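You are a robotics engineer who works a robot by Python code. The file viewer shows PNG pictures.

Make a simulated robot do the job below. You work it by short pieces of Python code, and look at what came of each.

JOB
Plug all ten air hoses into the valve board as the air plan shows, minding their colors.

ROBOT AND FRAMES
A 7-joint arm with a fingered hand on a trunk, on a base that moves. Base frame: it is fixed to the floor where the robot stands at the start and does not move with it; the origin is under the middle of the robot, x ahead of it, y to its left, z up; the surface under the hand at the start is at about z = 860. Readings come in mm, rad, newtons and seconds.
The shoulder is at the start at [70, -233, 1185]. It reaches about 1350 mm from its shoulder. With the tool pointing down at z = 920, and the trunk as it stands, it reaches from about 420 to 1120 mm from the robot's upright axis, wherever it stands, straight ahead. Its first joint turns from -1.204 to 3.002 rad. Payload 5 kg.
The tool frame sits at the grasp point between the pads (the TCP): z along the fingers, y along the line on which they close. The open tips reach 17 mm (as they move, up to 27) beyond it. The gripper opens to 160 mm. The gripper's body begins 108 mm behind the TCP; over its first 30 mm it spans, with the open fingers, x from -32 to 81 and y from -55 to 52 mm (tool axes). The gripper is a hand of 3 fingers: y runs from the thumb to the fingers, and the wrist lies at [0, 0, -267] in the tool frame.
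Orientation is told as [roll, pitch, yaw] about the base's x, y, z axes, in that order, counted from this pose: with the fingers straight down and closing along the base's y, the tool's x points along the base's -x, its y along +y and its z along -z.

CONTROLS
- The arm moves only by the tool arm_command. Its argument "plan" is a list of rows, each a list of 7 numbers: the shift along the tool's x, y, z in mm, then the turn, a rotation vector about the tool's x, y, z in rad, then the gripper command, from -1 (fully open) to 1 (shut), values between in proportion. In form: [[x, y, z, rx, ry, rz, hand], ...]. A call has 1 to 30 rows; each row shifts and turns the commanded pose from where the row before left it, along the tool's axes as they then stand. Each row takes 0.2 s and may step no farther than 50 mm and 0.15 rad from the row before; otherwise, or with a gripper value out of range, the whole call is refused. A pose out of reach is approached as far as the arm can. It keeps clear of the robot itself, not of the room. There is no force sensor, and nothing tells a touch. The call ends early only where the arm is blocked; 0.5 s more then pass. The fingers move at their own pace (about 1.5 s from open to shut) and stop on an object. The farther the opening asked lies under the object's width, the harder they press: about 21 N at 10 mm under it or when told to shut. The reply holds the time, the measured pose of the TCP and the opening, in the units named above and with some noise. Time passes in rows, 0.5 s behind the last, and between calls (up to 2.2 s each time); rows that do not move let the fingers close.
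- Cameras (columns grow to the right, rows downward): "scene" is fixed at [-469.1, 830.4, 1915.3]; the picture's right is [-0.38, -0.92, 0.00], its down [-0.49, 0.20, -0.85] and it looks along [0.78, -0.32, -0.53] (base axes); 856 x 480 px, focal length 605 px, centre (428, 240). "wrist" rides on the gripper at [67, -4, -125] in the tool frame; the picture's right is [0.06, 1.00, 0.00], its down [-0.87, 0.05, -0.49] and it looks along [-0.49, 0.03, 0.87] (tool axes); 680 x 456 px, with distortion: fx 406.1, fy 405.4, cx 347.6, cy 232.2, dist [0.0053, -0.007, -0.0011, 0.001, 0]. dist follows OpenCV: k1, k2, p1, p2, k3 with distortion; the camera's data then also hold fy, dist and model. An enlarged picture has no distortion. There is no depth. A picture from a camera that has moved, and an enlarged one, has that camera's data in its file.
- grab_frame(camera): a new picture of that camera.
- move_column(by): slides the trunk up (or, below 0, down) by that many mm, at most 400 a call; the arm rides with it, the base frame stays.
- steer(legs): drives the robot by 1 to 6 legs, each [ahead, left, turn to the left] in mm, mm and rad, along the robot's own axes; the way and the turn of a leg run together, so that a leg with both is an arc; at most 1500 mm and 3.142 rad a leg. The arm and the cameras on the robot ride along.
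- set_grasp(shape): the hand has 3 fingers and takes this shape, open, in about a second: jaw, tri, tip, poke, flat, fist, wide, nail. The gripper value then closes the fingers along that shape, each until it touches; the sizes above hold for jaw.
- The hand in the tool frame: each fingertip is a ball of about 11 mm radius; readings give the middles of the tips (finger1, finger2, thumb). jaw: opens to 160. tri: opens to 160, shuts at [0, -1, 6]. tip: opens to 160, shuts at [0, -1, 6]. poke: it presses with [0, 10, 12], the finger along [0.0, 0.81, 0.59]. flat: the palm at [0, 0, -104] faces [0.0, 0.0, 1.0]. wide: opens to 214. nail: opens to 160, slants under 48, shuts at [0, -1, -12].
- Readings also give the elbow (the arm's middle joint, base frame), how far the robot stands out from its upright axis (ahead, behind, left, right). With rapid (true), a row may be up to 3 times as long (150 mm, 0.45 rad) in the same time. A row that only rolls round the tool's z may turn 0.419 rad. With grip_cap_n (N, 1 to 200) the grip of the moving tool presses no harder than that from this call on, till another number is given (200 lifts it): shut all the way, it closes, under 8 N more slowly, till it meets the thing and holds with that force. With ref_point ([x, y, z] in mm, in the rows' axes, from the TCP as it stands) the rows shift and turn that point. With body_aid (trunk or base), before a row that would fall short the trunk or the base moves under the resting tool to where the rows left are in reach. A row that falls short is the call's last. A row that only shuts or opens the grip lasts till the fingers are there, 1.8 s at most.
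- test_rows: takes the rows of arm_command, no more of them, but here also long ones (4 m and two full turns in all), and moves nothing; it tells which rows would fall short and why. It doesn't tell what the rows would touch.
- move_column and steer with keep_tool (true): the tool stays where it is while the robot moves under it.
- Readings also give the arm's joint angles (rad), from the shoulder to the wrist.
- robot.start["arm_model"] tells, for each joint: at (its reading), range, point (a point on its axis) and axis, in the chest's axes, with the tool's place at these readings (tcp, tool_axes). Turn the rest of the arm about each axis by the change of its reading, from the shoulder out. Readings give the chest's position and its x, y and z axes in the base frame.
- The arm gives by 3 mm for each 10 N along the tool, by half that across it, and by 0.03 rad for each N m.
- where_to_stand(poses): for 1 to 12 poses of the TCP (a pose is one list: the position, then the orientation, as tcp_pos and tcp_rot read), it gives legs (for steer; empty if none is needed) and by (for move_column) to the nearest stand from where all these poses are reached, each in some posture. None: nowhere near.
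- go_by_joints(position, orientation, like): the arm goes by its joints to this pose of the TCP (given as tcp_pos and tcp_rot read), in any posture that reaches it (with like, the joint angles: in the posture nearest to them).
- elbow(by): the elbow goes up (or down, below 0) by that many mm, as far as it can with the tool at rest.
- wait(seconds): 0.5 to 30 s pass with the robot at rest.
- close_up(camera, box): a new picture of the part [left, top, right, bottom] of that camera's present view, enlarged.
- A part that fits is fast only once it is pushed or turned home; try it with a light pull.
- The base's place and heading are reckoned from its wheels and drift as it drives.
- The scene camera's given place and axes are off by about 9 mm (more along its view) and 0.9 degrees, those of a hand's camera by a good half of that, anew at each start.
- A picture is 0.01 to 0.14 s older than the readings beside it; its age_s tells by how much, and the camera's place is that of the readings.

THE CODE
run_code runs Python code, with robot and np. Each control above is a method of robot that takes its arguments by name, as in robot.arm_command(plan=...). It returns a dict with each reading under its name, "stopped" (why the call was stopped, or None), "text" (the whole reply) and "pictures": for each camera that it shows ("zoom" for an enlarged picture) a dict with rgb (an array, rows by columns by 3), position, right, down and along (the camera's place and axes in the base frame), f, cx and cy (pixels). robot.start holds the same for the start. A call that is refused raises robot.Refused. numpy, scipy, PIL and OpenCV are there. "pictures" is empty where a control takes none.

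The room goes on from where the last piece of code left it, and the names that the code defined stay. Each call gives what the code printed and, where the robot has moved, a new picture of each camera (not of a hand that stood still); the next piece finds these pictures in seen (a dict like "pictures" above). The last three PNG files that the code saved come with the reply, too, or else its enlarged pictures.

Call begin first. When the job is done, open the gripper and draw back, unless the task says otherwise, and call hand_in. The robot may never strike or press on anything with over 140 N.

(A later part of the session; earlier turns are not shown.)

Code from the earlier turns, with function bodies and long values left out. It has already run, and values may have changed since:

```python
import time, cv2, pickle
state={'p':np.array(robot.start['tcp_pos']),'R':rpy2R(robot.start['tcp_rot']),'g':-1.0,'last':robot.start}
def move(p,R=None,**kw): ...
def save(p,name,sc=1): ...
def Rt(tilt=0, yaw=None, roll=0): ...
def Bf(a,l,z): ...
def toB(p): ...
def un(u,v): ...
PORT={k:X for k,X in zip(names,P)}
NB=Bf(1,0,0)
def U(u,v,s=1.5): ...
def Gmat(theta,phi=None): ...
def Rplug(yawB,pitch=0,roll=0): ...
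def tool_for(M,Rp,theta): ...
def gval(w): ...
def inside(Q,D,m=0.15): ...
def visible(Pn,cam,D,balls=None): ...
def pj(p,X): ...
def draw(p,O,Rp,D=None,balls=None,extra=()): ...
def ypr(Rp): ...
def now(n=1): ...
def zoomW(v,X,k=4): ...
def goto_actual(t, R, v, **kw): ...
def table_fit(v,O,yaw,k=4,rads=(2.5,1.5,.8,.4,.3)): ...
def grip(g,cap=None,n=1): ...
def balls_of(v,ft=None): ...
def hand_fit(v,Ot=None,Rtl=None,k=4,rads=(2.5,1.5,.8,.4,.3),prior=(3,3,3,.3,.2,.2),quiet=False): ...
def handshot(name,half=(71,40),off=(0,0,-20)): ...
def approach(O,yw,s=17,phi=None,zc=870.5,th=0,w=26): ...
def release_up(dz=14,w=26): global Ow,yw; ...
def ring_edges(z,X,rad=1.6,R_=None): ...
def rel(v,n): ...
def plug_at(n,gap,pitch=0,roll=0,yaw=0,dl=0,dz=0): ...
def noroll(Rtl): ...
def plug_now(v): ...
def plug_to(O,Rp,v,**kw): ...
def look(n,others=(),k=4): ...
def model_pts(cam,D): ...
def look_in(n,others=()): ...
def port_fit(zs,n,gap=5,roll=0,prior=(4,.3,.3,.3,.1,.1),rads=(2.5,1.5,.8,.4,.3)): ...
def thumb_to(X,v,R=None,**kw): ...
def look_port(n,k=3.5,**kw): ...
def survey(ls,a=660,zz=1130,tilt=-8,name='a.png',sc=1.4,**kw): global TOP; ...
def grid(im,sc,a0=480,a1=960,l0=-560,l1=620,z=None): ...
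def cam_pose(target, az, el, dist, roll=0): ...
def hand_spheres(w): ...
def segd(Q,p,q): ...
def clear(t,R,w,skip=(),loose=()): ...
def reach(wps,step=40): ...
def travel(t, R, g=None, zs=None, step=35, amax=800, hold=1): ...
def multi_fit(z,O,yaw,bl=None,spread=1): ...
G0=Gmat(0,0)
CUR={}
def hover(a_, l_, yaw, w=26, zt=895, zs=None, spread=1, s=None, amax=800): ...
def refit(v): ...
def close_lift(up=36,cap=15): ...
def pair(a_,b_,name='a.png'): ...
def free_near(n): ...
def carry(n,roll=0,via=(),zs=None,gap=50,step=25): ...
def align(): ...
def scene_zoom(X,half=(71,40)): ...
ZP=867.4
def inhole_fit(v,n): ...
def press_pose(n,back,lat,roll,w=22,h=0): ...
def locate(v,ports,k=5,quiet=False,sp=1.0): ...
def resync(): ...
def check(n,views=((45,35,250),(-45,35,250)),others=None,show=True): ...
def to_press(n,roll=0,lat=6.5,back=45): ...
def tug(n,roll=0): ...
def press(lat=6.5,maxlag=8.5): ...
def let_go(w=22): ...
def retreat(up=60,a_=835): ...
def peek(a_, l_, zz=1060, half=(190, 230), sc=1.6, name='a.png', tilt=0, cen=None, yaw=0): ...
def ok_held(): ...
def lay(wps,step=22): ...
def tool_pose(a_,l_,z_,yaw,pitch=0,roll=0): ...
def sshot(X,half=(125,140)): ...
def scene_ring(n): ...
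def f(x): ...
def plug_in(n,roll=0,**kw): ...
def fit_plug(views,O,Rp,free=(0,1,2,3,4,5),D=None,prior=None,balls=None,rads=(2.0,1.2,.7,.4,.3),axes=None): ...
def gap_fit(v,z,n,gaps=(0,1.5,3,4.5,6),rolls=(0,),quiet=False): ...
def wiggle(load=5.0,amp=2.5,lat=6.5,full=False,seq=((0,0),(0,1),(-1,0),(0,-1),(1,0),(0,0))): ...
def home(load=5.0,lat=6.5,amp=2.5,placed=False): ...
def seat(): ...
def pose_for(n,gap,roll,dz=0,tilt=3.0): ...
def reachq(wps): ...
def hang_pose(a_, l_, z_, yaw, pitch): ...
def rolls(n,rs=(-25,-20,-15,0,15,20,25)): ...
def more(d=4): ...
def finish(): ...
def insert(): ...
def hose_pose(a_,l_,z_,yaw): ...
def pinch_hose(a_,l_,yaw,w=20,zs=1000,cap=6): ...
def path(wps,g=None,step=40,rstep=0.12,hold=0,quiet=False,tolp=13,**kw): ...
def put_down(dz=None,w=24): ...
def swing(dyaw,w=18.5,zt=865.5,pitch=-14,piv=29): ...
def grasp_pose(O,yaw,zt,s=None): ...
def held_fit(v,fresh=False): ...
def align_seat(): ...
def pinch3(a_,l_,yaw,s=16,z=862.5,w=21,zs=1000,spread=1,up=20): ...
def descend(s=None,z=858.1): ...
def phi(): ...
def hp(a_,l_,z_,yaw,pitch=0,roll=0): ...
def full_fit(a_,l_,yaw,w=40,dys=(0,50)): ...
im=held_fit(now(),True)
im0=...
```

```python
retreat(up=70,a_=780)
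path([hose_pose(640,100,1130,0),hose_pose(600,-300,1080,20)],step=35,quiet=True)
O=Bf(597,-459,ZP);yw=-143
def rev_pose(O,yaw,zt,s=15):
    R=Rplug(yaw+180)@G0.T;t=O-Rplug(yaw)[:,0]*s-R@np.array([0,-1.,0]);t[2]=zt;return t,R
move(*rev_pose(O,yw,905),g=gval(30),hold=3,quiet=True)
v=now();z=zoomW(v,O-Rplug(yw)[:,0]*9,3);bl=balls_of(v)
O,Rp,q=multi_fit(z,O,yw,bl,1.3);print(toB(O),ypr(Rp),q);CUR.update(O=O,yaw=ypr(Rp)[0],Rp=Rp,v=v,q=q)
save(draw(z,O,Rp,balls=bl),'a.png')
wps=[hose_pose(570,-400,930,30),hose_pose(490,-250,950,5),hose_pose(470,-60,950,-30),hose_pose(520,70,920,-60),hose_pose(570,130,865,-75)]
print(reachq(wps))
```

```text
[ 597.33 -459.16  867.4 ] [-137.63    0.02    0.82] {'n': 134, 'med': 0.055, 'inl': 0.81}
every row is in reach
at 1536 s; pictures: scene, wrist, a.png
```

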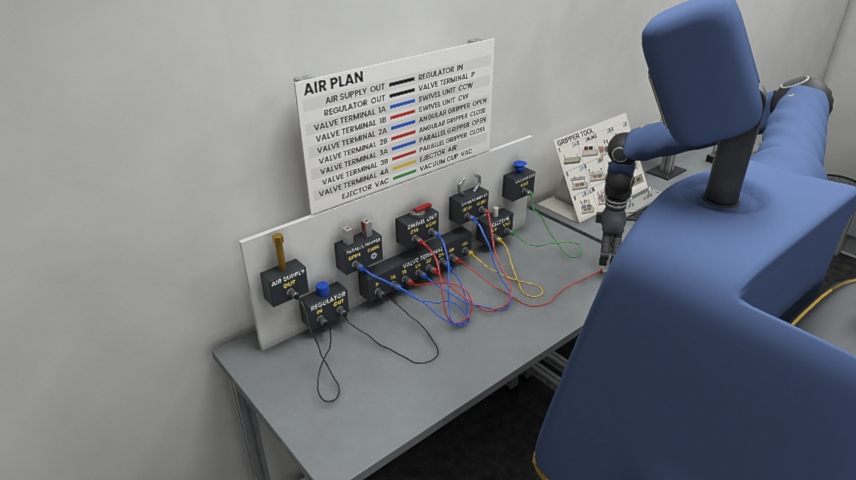

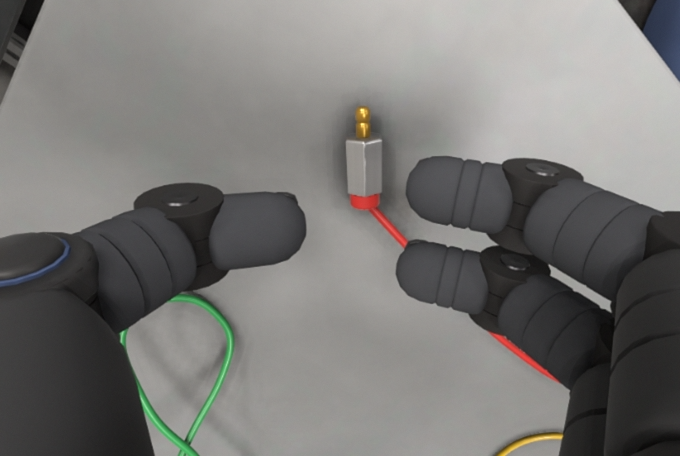

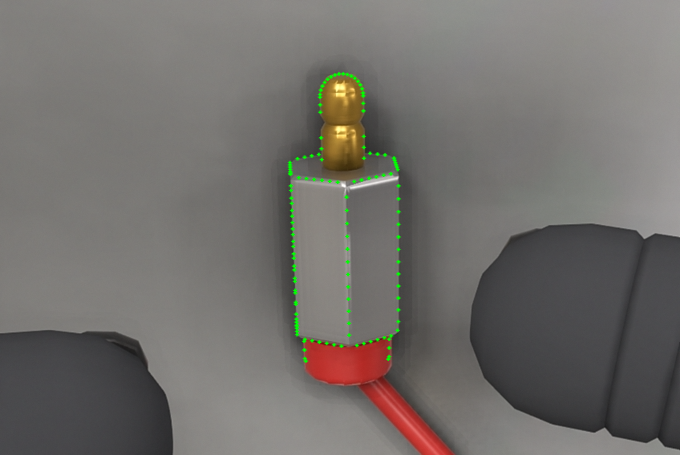

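```python
grip(gval(21),n=2)
goto_actual(*rev_pose(CUR['O'],CUR['yaw'],872,14),CUR['v'],step=10,hold=2,quiet=True)
v=now();refit(v);goto_actual(*rev_pose(CUR['O'],CUR['yaw'],862.5,14),v,step=4,hold=2,quiet=True)
v=now();im0=refit(v);print(v['R'].T@(CUR['O']-v['t']),toB(v['t']),CUR['q'])
robot.arm_command(plan=[[0,0,0,0,0,0,1.]],grip_cap_n=8);state['g']=1.
p=state['p'];path([(p,None)]*4+[(p+[0,0,20],None,5)],hold=2,quiet=True);print(state['last']['width'],state['last']['fingertips'])
im1=now()['rgb']
if state['last']['width']>4.5:
    path([hose_pose(570,-400,925,35),hose_pose(500,-250,935,5),hose_pose(490,-60,930,-30),hose_pose(530,70,905,-60),hose_pose(570,140,885,-75)],step=14,rstep=.1,hold=3,quiet=True)
pair(im1,sshot(Bf(660,0,900),(100,70)))
```

```text
grip w 21.6 [[14.9, 20.7, -12.2], [-14.8, 21.2, -11.8], [-0.1, -23.6, -13.8]] [ 613.55 -452.84  908.1 ]
[14.08 -1.29 -5.7 ] [ 605.61 -449.7   861.71] {'n': 130, 'med': 0.069, 'inl': 0.83}
6.0 [[15.6, 13.0, -12.2], [-15.0, 13.3, -12.3], [-0.7, -16.0, -13.2]]
at 1554 s; pictures: scene, wrist, a.png
```

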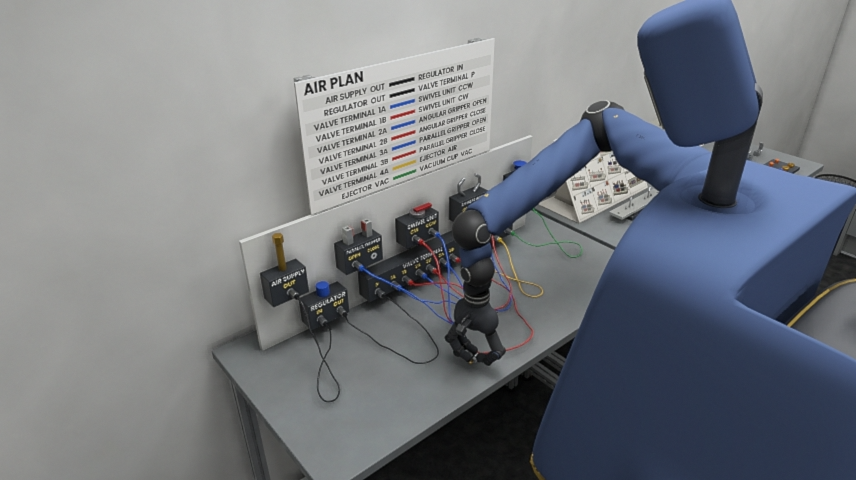

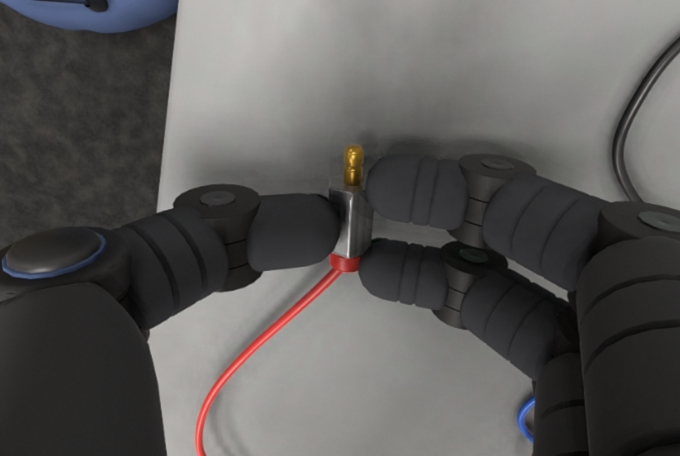

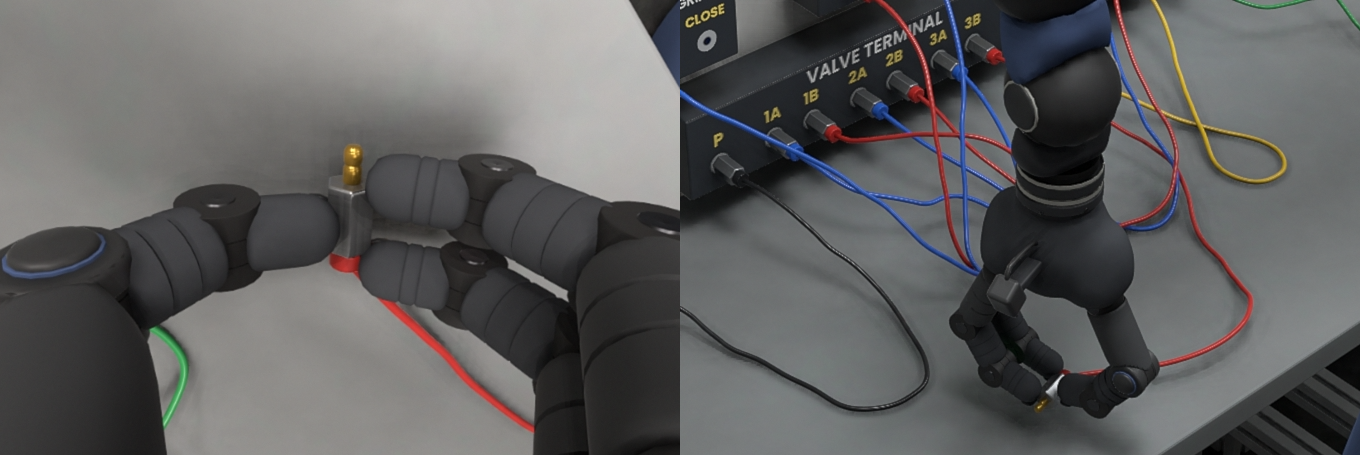

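```python
put_down(w=24)
path([hose_pose(570,140,960,-40),hose_pose(570,135,960,30),hose_pose(572,130,940,100)],quiet=True)
im=hover(570,152,102,w=22,spread=1.5);pair(CUR['v']['rgb'],im)
```

```text
clear at grasp {'blocks': 260.7}
plug [569.49 146.28 867.4 ] [105.04  -0.01  -1.1 ] {'n': 134, 'med': 0.075, 'inl': 0.73}
at 1565 s; pictures: scene, wrist, a.png
```

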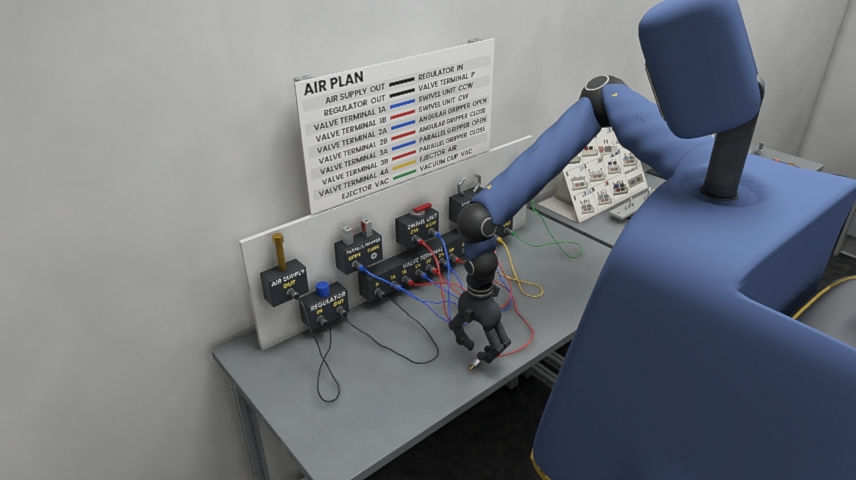

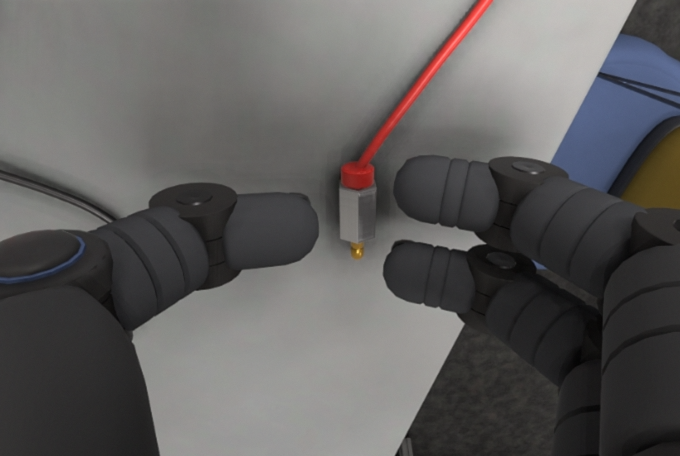

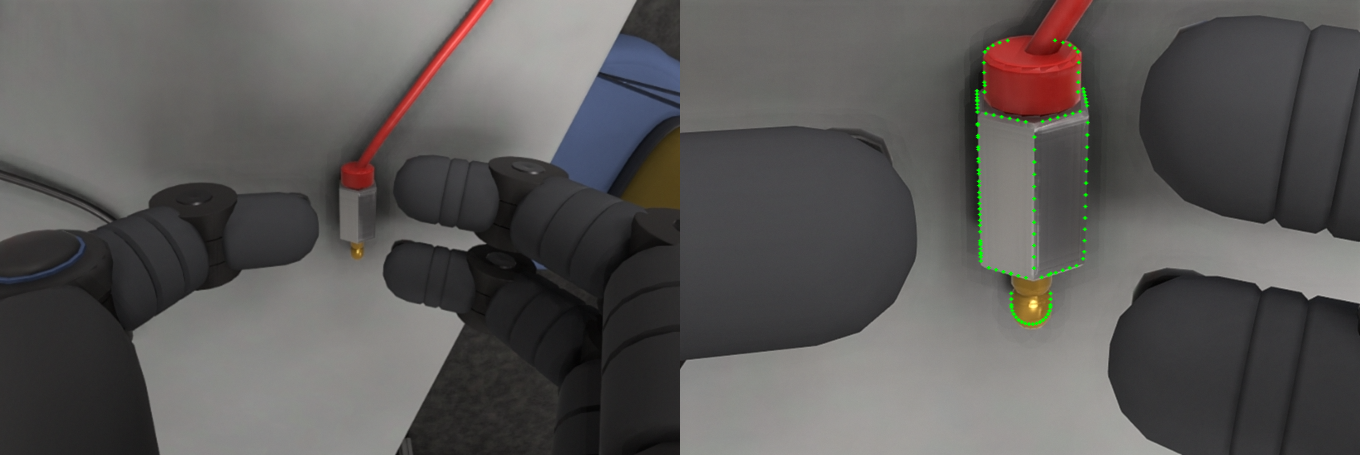

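```python
im0,im1=pinch3(569.5,146.3,105,s=15,up=12)
b=toB(state['p']);path([hose_pose(b[0]+11,b[1]+3,876,70)],step=8,rstep=.1,hold=1,quiet=True);put_down(w=22)
im=hover(589,147,70,w=22,spread=1.3);a_=CUR['v']['rgb']
if CUR['q']['inl']>.55 and CUR['q']['n']>100:
    im0=descend();im1=close_lift(up=30);pair(a_,im1);print(ok_held())
    rolls('PC',(10,15,20))
else: pair(a_,im)
```

```text
clear at grasp {'blocks': 263.6}
plug [568.77 146.69 867.4 ] [105.1   0.   -0.7] {'n': 133, 'med': 0.074, 'inl': 0.72}
down: O in tool [-15.34  -1.51  -4.04] tcp z 863.2 {'n': 132, 'med': 0.093, 'inl': 0.68} lag [-4.19  2.35  1.  ]
6.1 [[14.8, 12.5, -11.8], [-14.6, 12.6, -12.1], [0.1, -16.0, -13.8]]
clear at grasp {'blocks': 258.9}
plug [587.98 148.11 867.4 ] [67.69  0.12  1.89] {'n': 133, 'med': 0.129, 'inl': 0.57}
down: O in tool [-24.83  -0.74  -8.56] tcp z 858.3 {'n': 118, 'med': 0.044, 'inl': 0.81} lag [-2.5   2.99  3.19]
held O [-26.14  -0.06  -5.23] phi -1.3 lean 1.1 {'n': 87, 'med': 0.056, 'inl': 0.78} w 5.1
[[15.9, 5.4, -11.9], [-14.1, 16.6, -11.3], [0.4, -17.8, -12.7]]
True
10 {'blocks': 5.0, 'PO': 8.1} {'blocks': 4.8, 'PO': 3.9} {'blocks': 25.5, 'PO': 12.8}
15 {'blocks': 5.0, 'PO': 11.6} {'blocks': 4.8, 'PO': 8.3} {'blocks': 25.5, 'PO': 14.8}
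20 {'blocks': 5.0} {'blocks': 4.8, 'PO': 12.7} {'blocks': 25.5}
at 1582 s; pictures: scene, wrist, a.png
```

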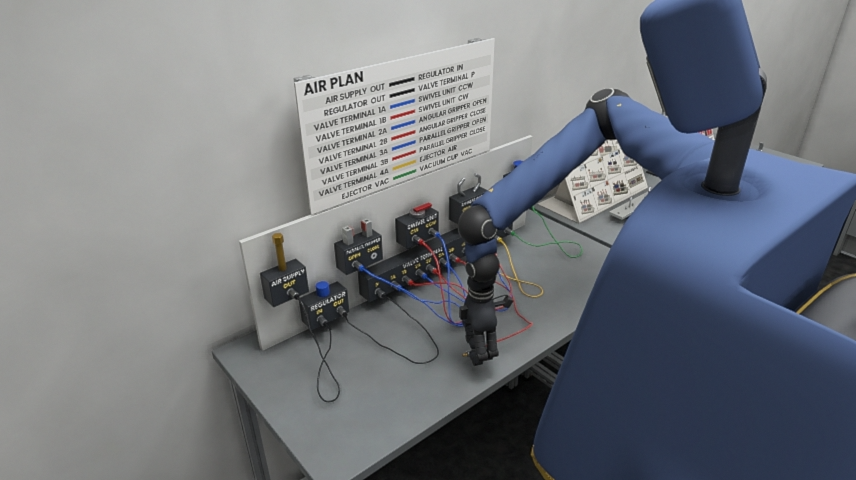

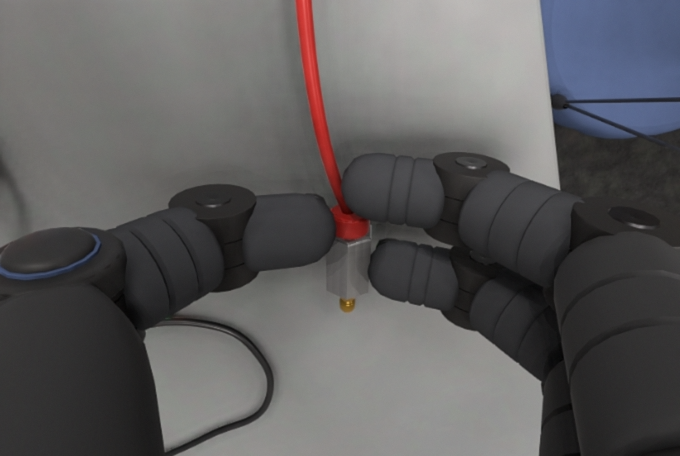

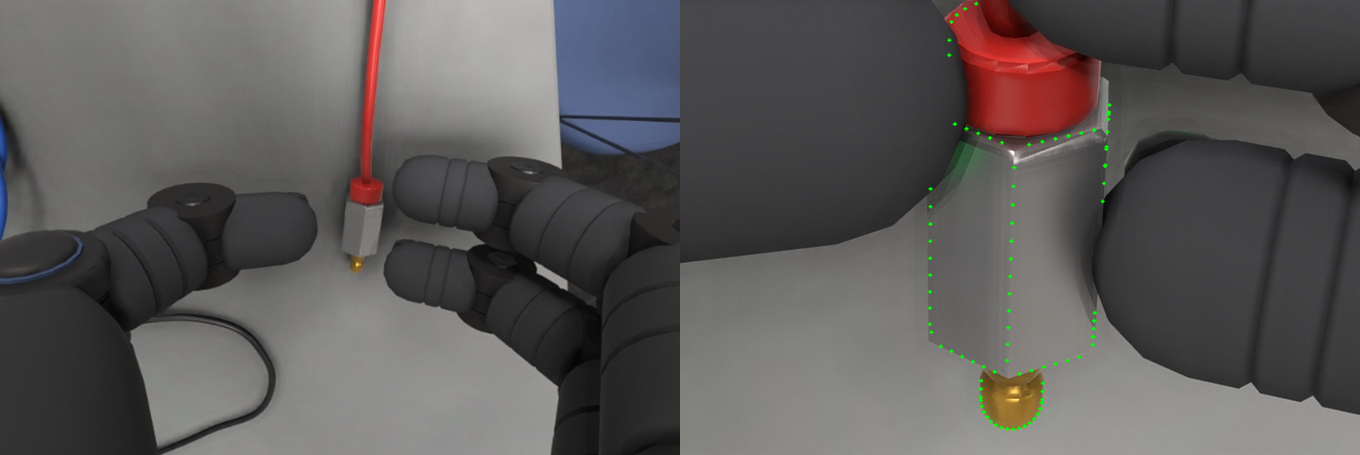

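```python
path([tool_pose(650,195,905,65),tool_pose(705,215,950,50),tool_pose(750,205,1040,20),tool_pose(800,190,1075,0)],step=12,rstep=.08,hold=3,quiet=True)
a_=sshot(Bf(760,40,930),(100,70))
im0=carry('PC',18,zs=1065,step=12)
if ok_held():
    im0=align()
    if ok_held() and np.hypot(*CUR['e'][1:])<2:
        im1=insert();print('lag0',CUR['lag0'],'gap',CUR['gap']);pair(im1,sshot(Bf(780,60,930),(100,70)))
    else: pair(im0,a_)
else: pair(im0,a_)
```

```text
clear at detent {'blocks': 5.0, 'PO': 13.8} open {'blocks': 4.8, 'PO': 10.9}
locate [('PC', 90)] d [ 0.48  0.09 -0.37] [-0.04  0.13 -0.06] res 0.021
held O [-23.02  -0.56  -4.13] phi 1.2 lean 5.1 {'n': 71, 'med': 0.036, 'inl': 0.92} w 0.0
  tip-port [-47.66  -2.83   5.95] ypr [-1.94 -3.26 17.67] tool tilt 2.6
held O [-23.34  -0.55  -3.78] phi 1.1 lean 4.8 {'n': 70, 'med': 0.025, 'inl': 0.91} w 0.0
  tip-port [-12.23   0.59  -1.09] ypr [-0.19  0.45 18.03] tool tilt 5.3
held O [-23.63  -0.53  -3.44] phi 1.1 lean 4.5 {'n': 70, 'med': 0.028, 'inl': 0.9} w 0.0
  tip-port [-3.46 -0.67 -0.28] ypr [ 0.26 -0.06 18.  ] tool tilt 4.4
  hex front [-7.88 -0.14  0.13] slid -0.8 {'n': 47, 'med': 0.033, 'inl': 0.91} lag [-3.3   3.17  4.99]
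  hex front [-6.74  0.15 -0.3 ] slid -1.0 {'n': 47, 'med': 0.06, 'inl': 0.89} lag [-0.62  2.44  5.33]
lag0 -5.157159533972222 gap 6.743991907899928
at 1595 s; pictures: scene, wrist, a.png
```

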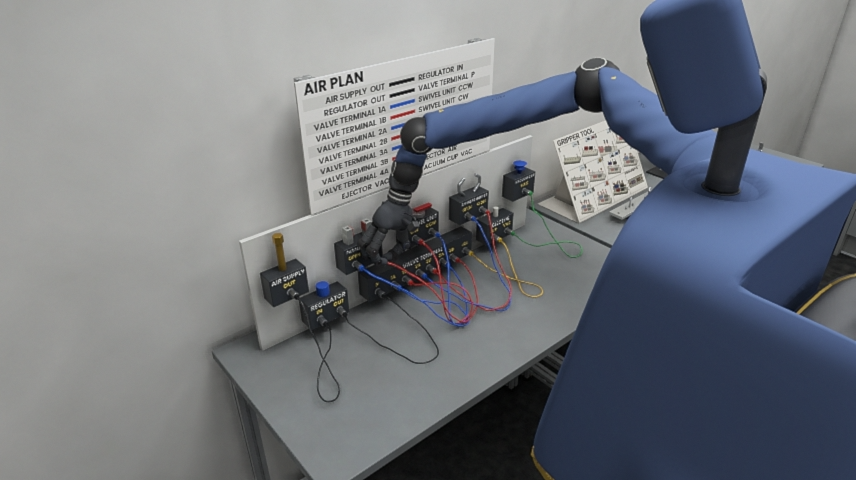

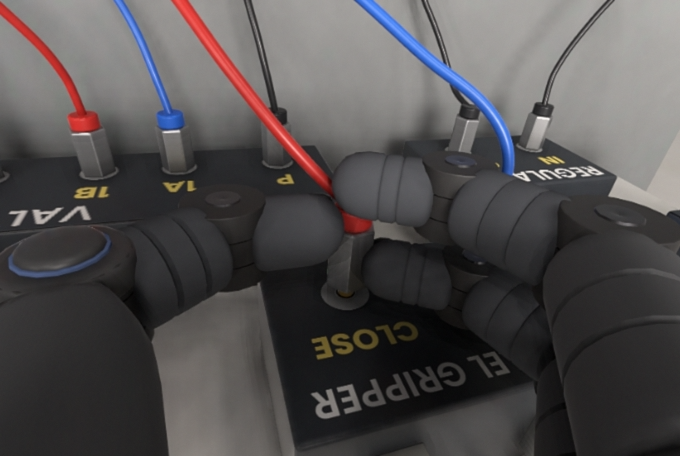

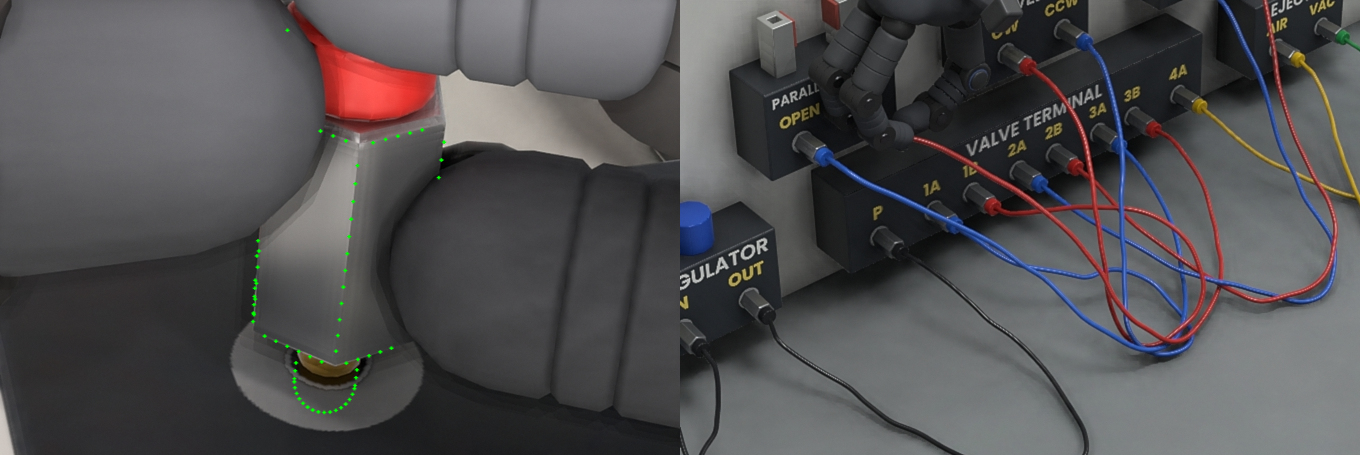

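```python
finish()
```

```text
PC hex front [-6.37  0.19  0.  ] ypr [-1.42  3.19 17.16] {'n': 110, 'med': 0.085, 'inl': 0.76}
before: gap 6.8 ball [-48.38   6.3    0.24]
  ball back/lag 42.7/4.3 39.4/2.7 38.5/5.0 end 38.2/5.9
PC hex front [-1.21  0.17  0.  ] ypr [-0.39  3.23 16.39] {'n': 109, 'med': 0.059, 'inl': 0.8}
{'RIN': 'black1', 'SUP': np.float64(0.31), '3A': 1.07, 'EAIR': 0.56, '3B': 1.12, '4A': 0.87, 'EVAC': 0.74, 'VAC': 0.3, 'AO': 0.78, '2B': 1.26, '2A': 0.96, 'AC': 0.79, '1B': 0.92, 'CW': 0.78, '1A': 0.84, 'CCW': 0.96, 'P': 1.02, 'ROUT': 0.71, 'PO': 1.05, 'PC': 1.21}
at 1607 s; pictures: scene, wrist, a.png
```

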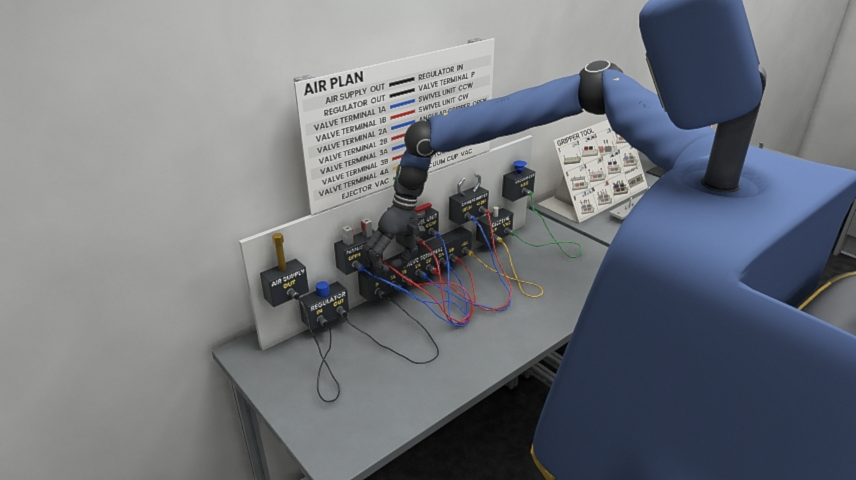

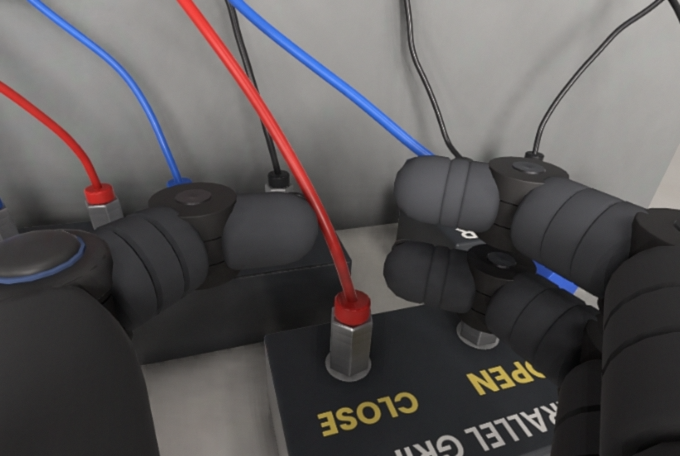

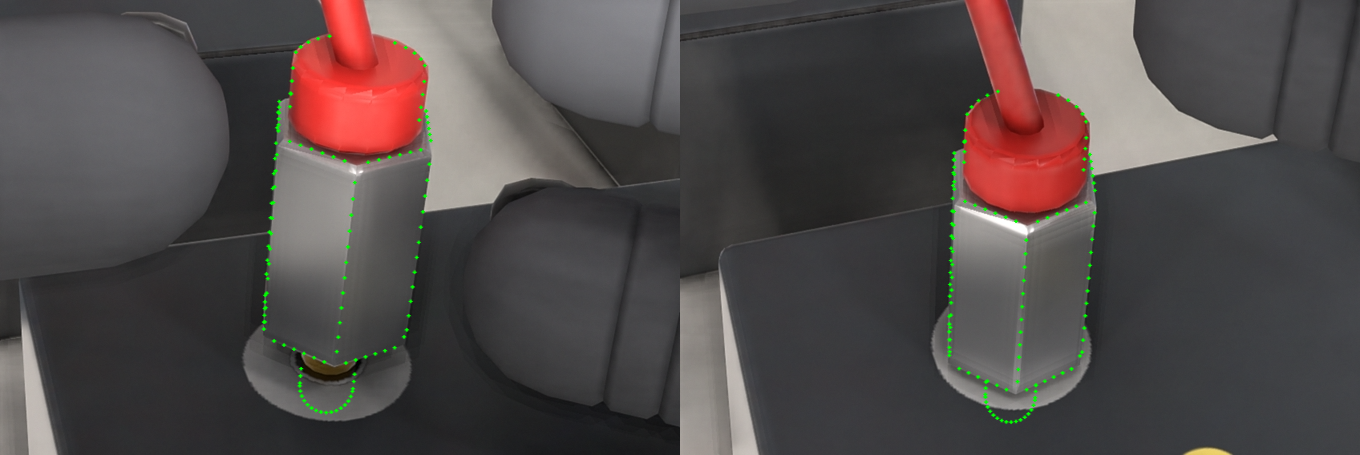

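```python
im0,im1=wiggle(load=7.5,full=True);pair(im0,im1)
```

```text
(0, 0) gap 0.7 ball [-37.97   7.46  -0.85] lag 7.4
   (0, 1) gap 0.7 ball [-37.82   7.32  -0.17] lag 7.2
   (-1, 0) gap 0.7 ball [-37.83   5.94  -0.95] lag 7.1
   (0, -1) gap 0.9 ball [-37.84   7.26  -2.72] lag 7.1
   (1, 0) gap 0.8 ball [-37.71   8.29  -1.24] lag 7.1
   (0, 0) gap 0.9 ball [-37.87   6.75  -0.96] lag 7.2
PC hex front [-1.06  0.01  0.  ] ypr [ 0.41  3.04 15.5 ] {'n': 110, 'med': 0.065, 'inl': 0.75}
at 1615 s; pictures: scene, wrist, a.png
```

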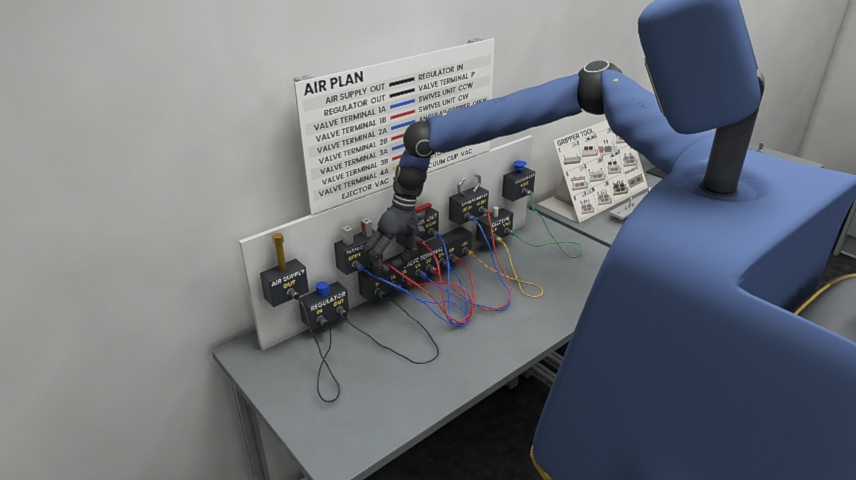

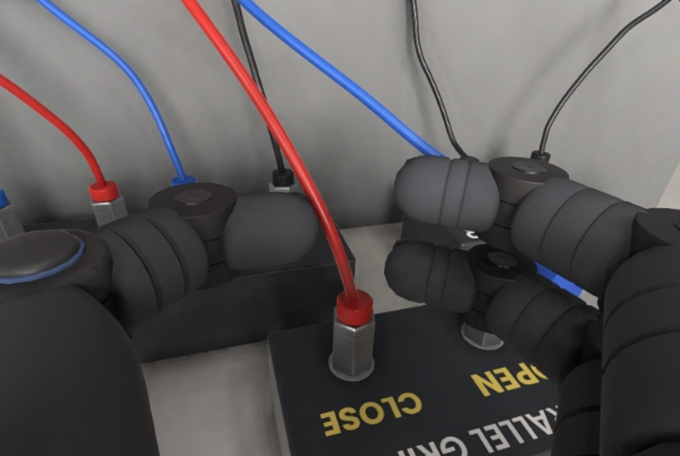

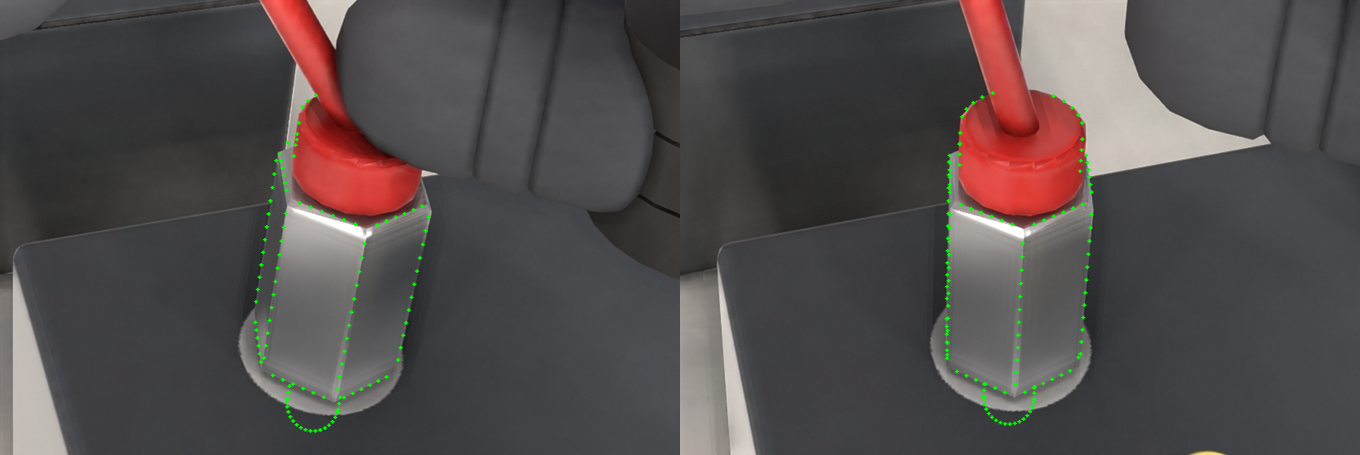

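```python
retreat(up=80,a_=825)
groups=[(405,['SUP','RIN']),(270,['ROUT','PO']),(170,['PC','P','1A']),(55,['1B','CW','2A']),(-30,['2B','CCW','3A']),(-130,['3B','4A','AO']),(-240,['AC','EAIR']),(-365,['EVAC','VAC'])]
move(Bf(825,200,1130),Rt(0),quiet=True);move(state['p'],g=-1,hold=4,quiet=True)
FIN={}
for l_,ns in groups:
    move(Bf(835,l_,1115),Rt(0),hold=3,quiet=True,step=35);v0=now()
    for n in ns:
        try:
            v=locate(v0,[n],quiet=True);z=zoomW(v,PORT[n]-NB*15,6)
            gap,im,_,_=gap_fit(v,z,n,gaps=(.8,3,5.5),rolls=(0,20,40))
        except Exception as e:
            print(n,'ERR',e);z=zoomW(v0,PORT[n]-NB*15,6);im=z['rgb'];gap=np.nan
        FIN[n]=(gap,im,z['rgb'])
order=['SUP','RIN','ROUT','P','1A','CCW','1B','CW','2A','AO','2B','AC','3A','PO','3B','PC','4A','EAIR','EVAC','VAC']
def sheet(k,names):
    ims=[]
    for n in names:
        im=np.ascontiguousarray(FIN[n][k][::-1,::-1][28:428,200:480]);cv2.putText(im,'%s %.1f'%(n,FIN[n][0]),(5,25),0,.8,(0,255,255),2,cv2.LINE_AA);ims.append(im)
    return np.vstack([np.hstack(ims[:5]),np.hstack(ims[5:])])
save(sheet(2,order[:10]),'a.png');save(sheet(2,order[10:]),'b.png')
```

```text
SUP hex front [-0.64 -0.21  0.  ] ypr [ 2.22  1.81 -1.01] {'n': 108, 'med': 0.061, 'inl': 0.73}
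RIN hex front [-1.69  0.05  0.  ] ypr [-2.24 -1.8  53.67] {'n': 104, 'med': 0.065, 'inl': 0.76}
ROUT hex front [0.07 0.29 0.  ] ypr [-2.49  1.11 35.45] {'n': 106, 'med': 0.103, 'inl': 0.68}
PO hex front [-0.77 -0.2   0.  ] ypr [ 1.67  0.8  34.04] {'n': 106, 'med': 0.053, 'inl': 0.74}
PC hex front [-2.04  0.05  0.  ] ypr [ 0.48 -0.51 16.17] {'n': 109, 'med': 0.047, 'inl': 0.7}
P hex front [ 0.01 -0.15  0.  ] ypr [  0.65   1.68 -13.4 ] {'n': 100, 'med': 0.062, 'inl': 0.78}
1A hex front [-0.89 -0.07  0.  ] ypr [ 0.71 -0.06 31.67] {'n': 105, 'med': 0.057, 'inl': 0.77}
1B hex front [0.16 0.03 0.  ] ypr [ 0.81  0.55 39.65] {'n': 105, 'med': 0.086, 'inl': 0.69}
CW hex front [-0.52  0.01  0.  ] ypr [0.36 1.39 1.23] {'n': 110, 'med': 0.028, 'inl': 0.89}
2A hex front [-0.02 -0.08  0.  ] ypr [ 2.04  1.26 36.07] {'n': 99, 'med': 0.09, 'inl': 0.69}
locate [('2B', 42)] d [ 0.01 -0.06 -0.91] [-0.13  0.14  0.15] res 0.065
2B hex front [-1.07 -0.14  0.  ] ypr [ 0.73  3.17 40.34] {'n': 102, 'med': 0.082, 'inl': 0.7}
CCW hex front [-0.73 -0.08  0.  ] ypr [ 0.87  2.85 13.28] {'n': 109, 'med': 0.058, 'inl': 0.72}
3A hex front [-1.29  0.38  0.  ] ypr [ 0.96  1.98 -1.64] {'n': 108, 'med': 0.107, 'inl': 0.57}
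3B hex front [-1.07 -0.05  0.  ] ypr [ 0.52  0.79 27.58] {'n': 106, 'med': 0.057, 'inl': 0.75}
4A hex front [-0.69 -0.23  0.  ] ypr [ 1.2   3.15 20.46] {'n': 103, 'med': 0.102, 'inl': 0.64}
AO hex front [-0.54 -0.07  0.  ] ypr [ 0.13  1.58 52.96] {'n': 111, 'med': 0.038, 'inl': 0.85}
AC hex front [-0.47  0.08  0.  ] ypr [-0.51  2.1   6.42] {'n': 110, 'med': 0.039, 'inl': 0.78}
EAIR hex front [-0.98  0.21  0.  ] ypr [ 0.43  0.31 -3.14] {'n': 109, 'med': 0.059, 'inl': 0.78}
EVAC hex front [-0.36 -0.6   0.  ] ypr [0.16 2.03 5.53] {'n': 105, 'med': 0.055, 'inl': 0.72}
VAC hex front [-0.37 -0.09  0.  ] ypr [ 0.19  1.02 -2.47] {'n': 110, 'med': 0.048, 'inl': 0.8}
at 1634 s; pictures: scene, wrist, a.png, b.png
```

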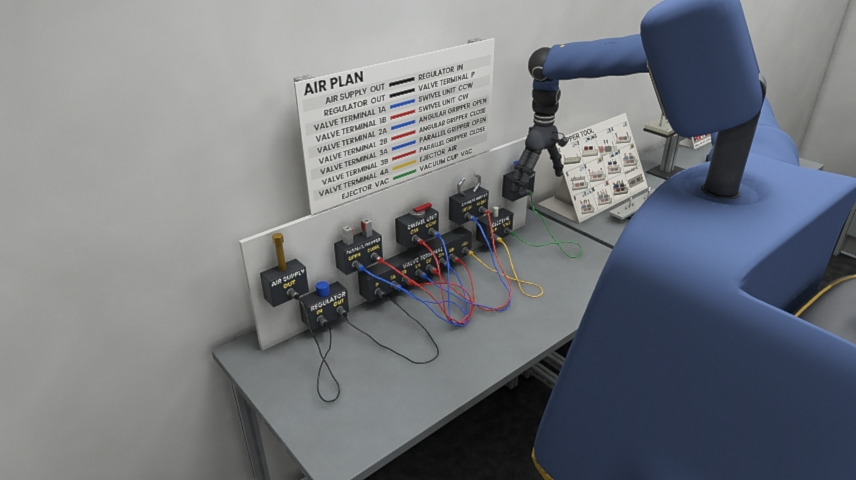

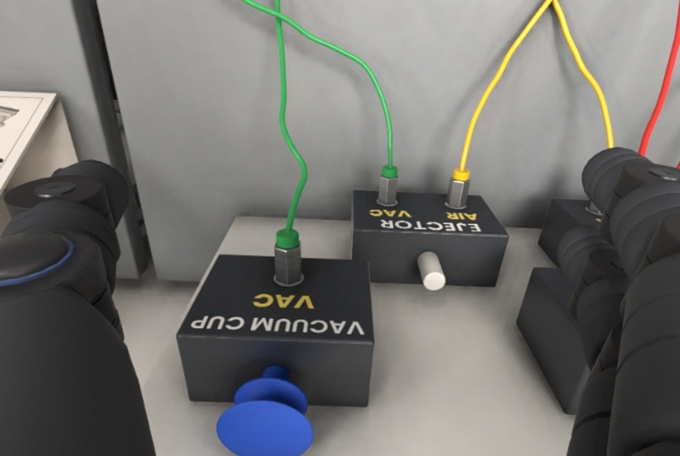

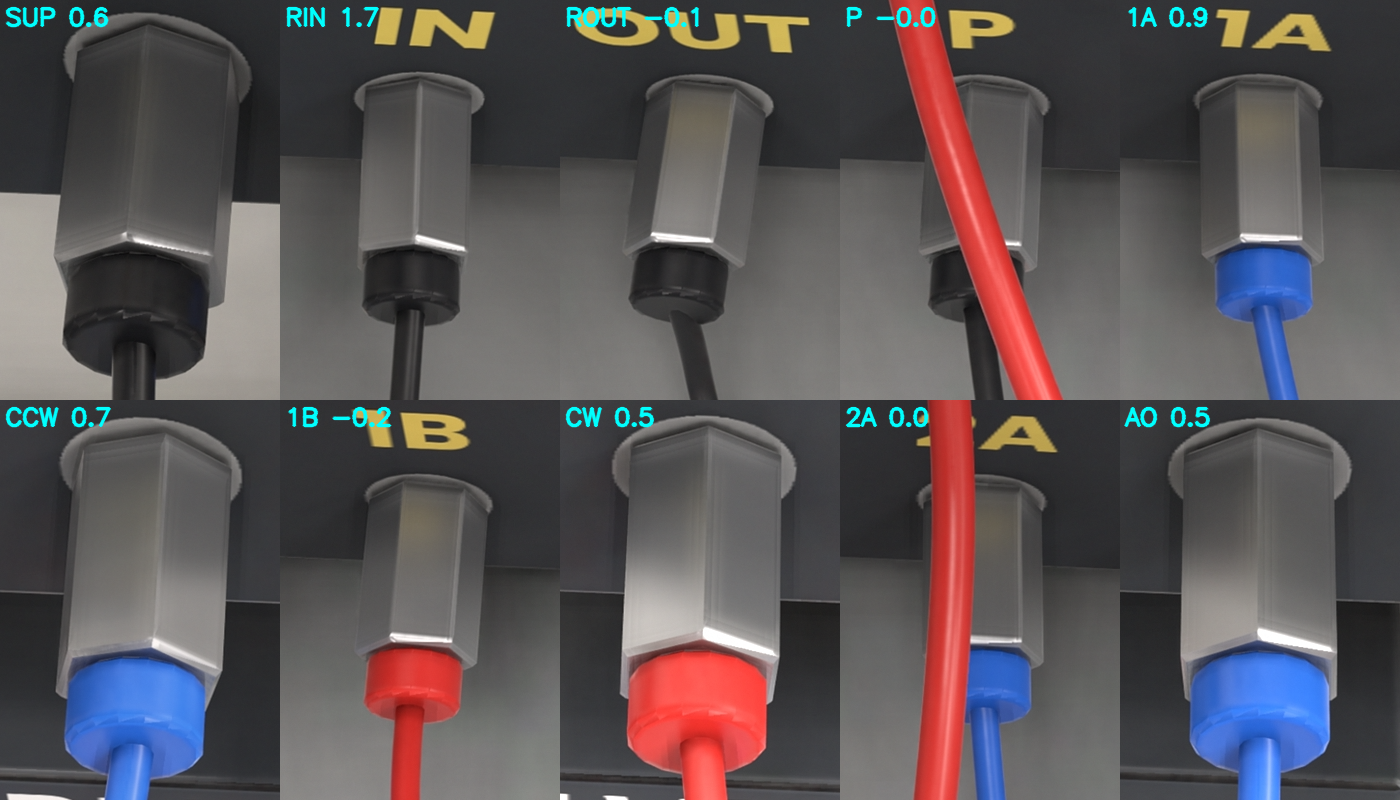

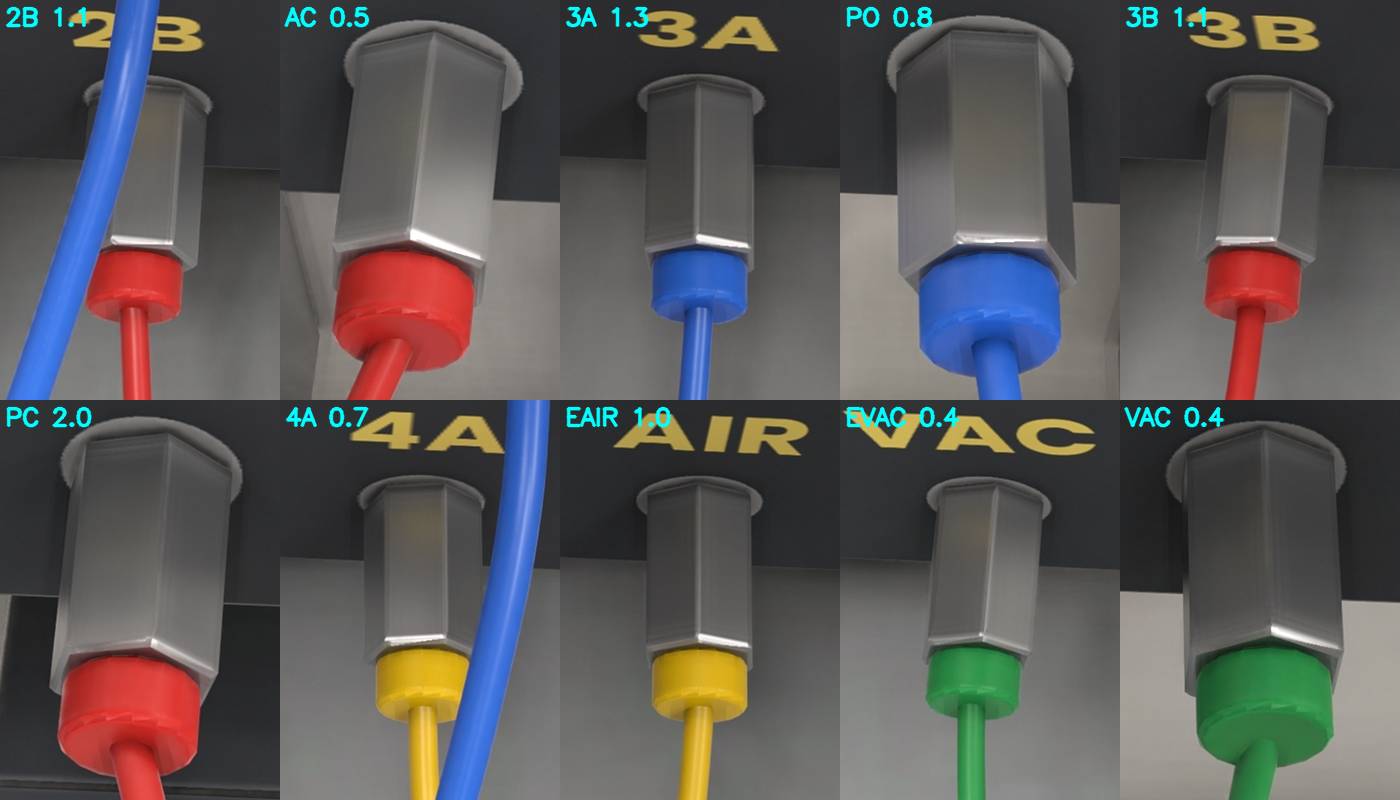

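```python
def close_look(n,dl=0,dz=42,back=55):
    c=toB(PORT[n]);move(Bf(835,c[1]+dl,1115),Rt(0),g=-1,hold=1,quiet=True,step=35)
    t=Bf(917.7-back,c[1]+dl,c[2]+dz);print(n,clear(t,Rt(0),60))
    return t
ims=[]
for n in ('PC','CCW'):
    c=toB(PORT[n]);move(Bf(835,c[1],1115),Rt(0),g=-1,hold=1,quiet=True,step=35)
    for a_,z_ in ((868,1105),(850,1095)):
        move(Bf(a_,c[1],z_),Rt(4),hold=5,quiet=True,step=15)
        v=locate(now(),[n],quiet=True);z=zoomW(v,PORT[n]-NB*15,5);gap,im,_,_=gap_fit(v,z,n,gaps=(.8,2.5),rolls=(15,))
    ims.append(im[::-1,::-1])
pair(*ims)
move(Bf(820,366,1115),Rt(0),g=-1,hold=1,quiet=True,step=35)
for r_ in (0,10,20): print(r_,clear(*press_pose('RIN',37,6.5,r_),22,skip=['RIN']))
```

```text
PC hex front [-0.77  0.04  0.  ] ypr [-0.04  2.91 16.37] {'n': 109, 'med': 0.082, 'inl': 0.65}
PC hex front [-0.83  0.06  0.  ] ypr [-0.04  3.04 16.34] {'n': 109, 'med': 0.086, 'inl': 0.63}
CCW hex front [-0.76 -0.1   0.  ] ypr [ 0.94  2.53 13.3 ] {'n': 109, 'med': 0.068, 'inl': 0.72}
CCW hex front [-0.84 -0.09  0.  ] ypr [ 0.93  2.55 13.14] {'n': 109, 'med': 0.045, 'inl': 0.72}
0 {'blocks': 23.4, 'ROUT': 8.4}
10 {'blocks': 26.1, 'ROUT': 7.1}
20 {'blocks': 24.2, 'ROUT': 9.1, 'PO': 12.5}
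at 1649 s; pictures: scene, wrist, a.png
```

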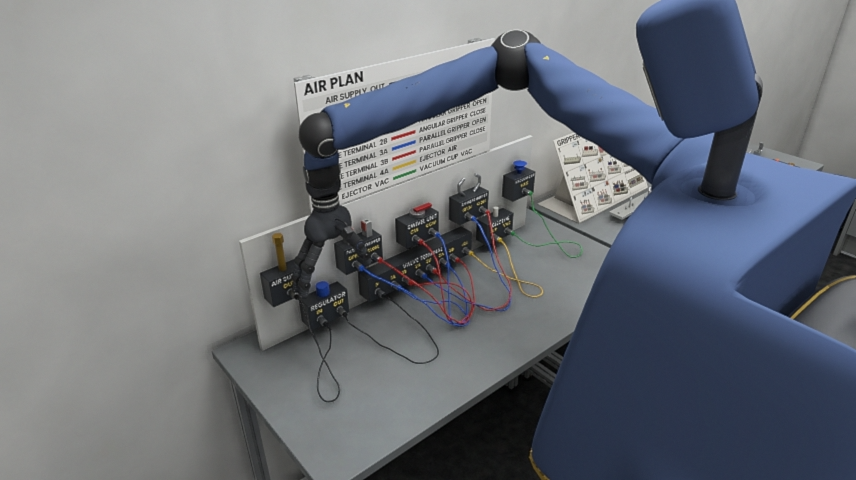

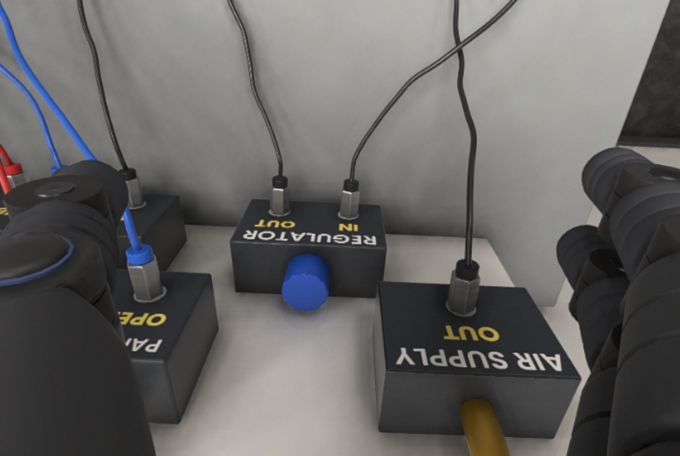

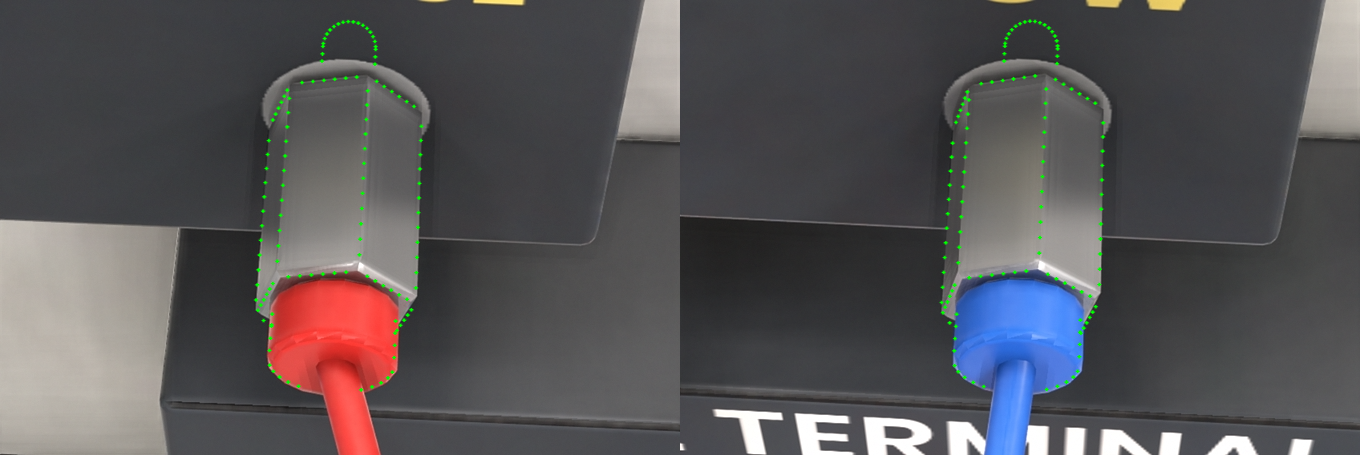

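```python
grip(gval(22),n=3)
move(Bf(830,355,1060),Rt(0),quiet=True)
CUR['hexroll']=-6
im=to_press('RIN',0)
im0,im1=wiggle(load=6.5,full=True,seq=((0,0),(0,1),(0,-1),(0,0)));pair(im,im1)
```

```text
grip w 22.1 [[15.3, 20.6, -10.8], [-14.6, 20.9, -12.2], [-0.2, -23.7, -13.7]] [ 822.47  364.6  1110.3 ]
RIN hex front [-0.97 -0.04  0.  ] ypr [ 1.15  1.42 -2.47] {'n': 103, 'med': 0.059, 'inl': 0.82}
   (0, 0) gap 1.9 ball [-38.11   8.22  -1.34] lag 6.9
   (0, 1) gap 0.6 ball [-37.85   7.73   0.1 ] lag 6.6
   (0, -1) gap 0.6 ball [-37.68   8.38  -2.37] lag 6.4
   (0, 0) gap 0.7 ball [-37.88   7.69  -1.19] lag 6.6
RIN hex front [-0.79  0.03  0.  ] ypr [ 1.16  1.48 -3.26] {'n': 109, 'med': 0.058, 'inl': 0.7}
at 1663 s; pictures: scene, wrist, a.png
```

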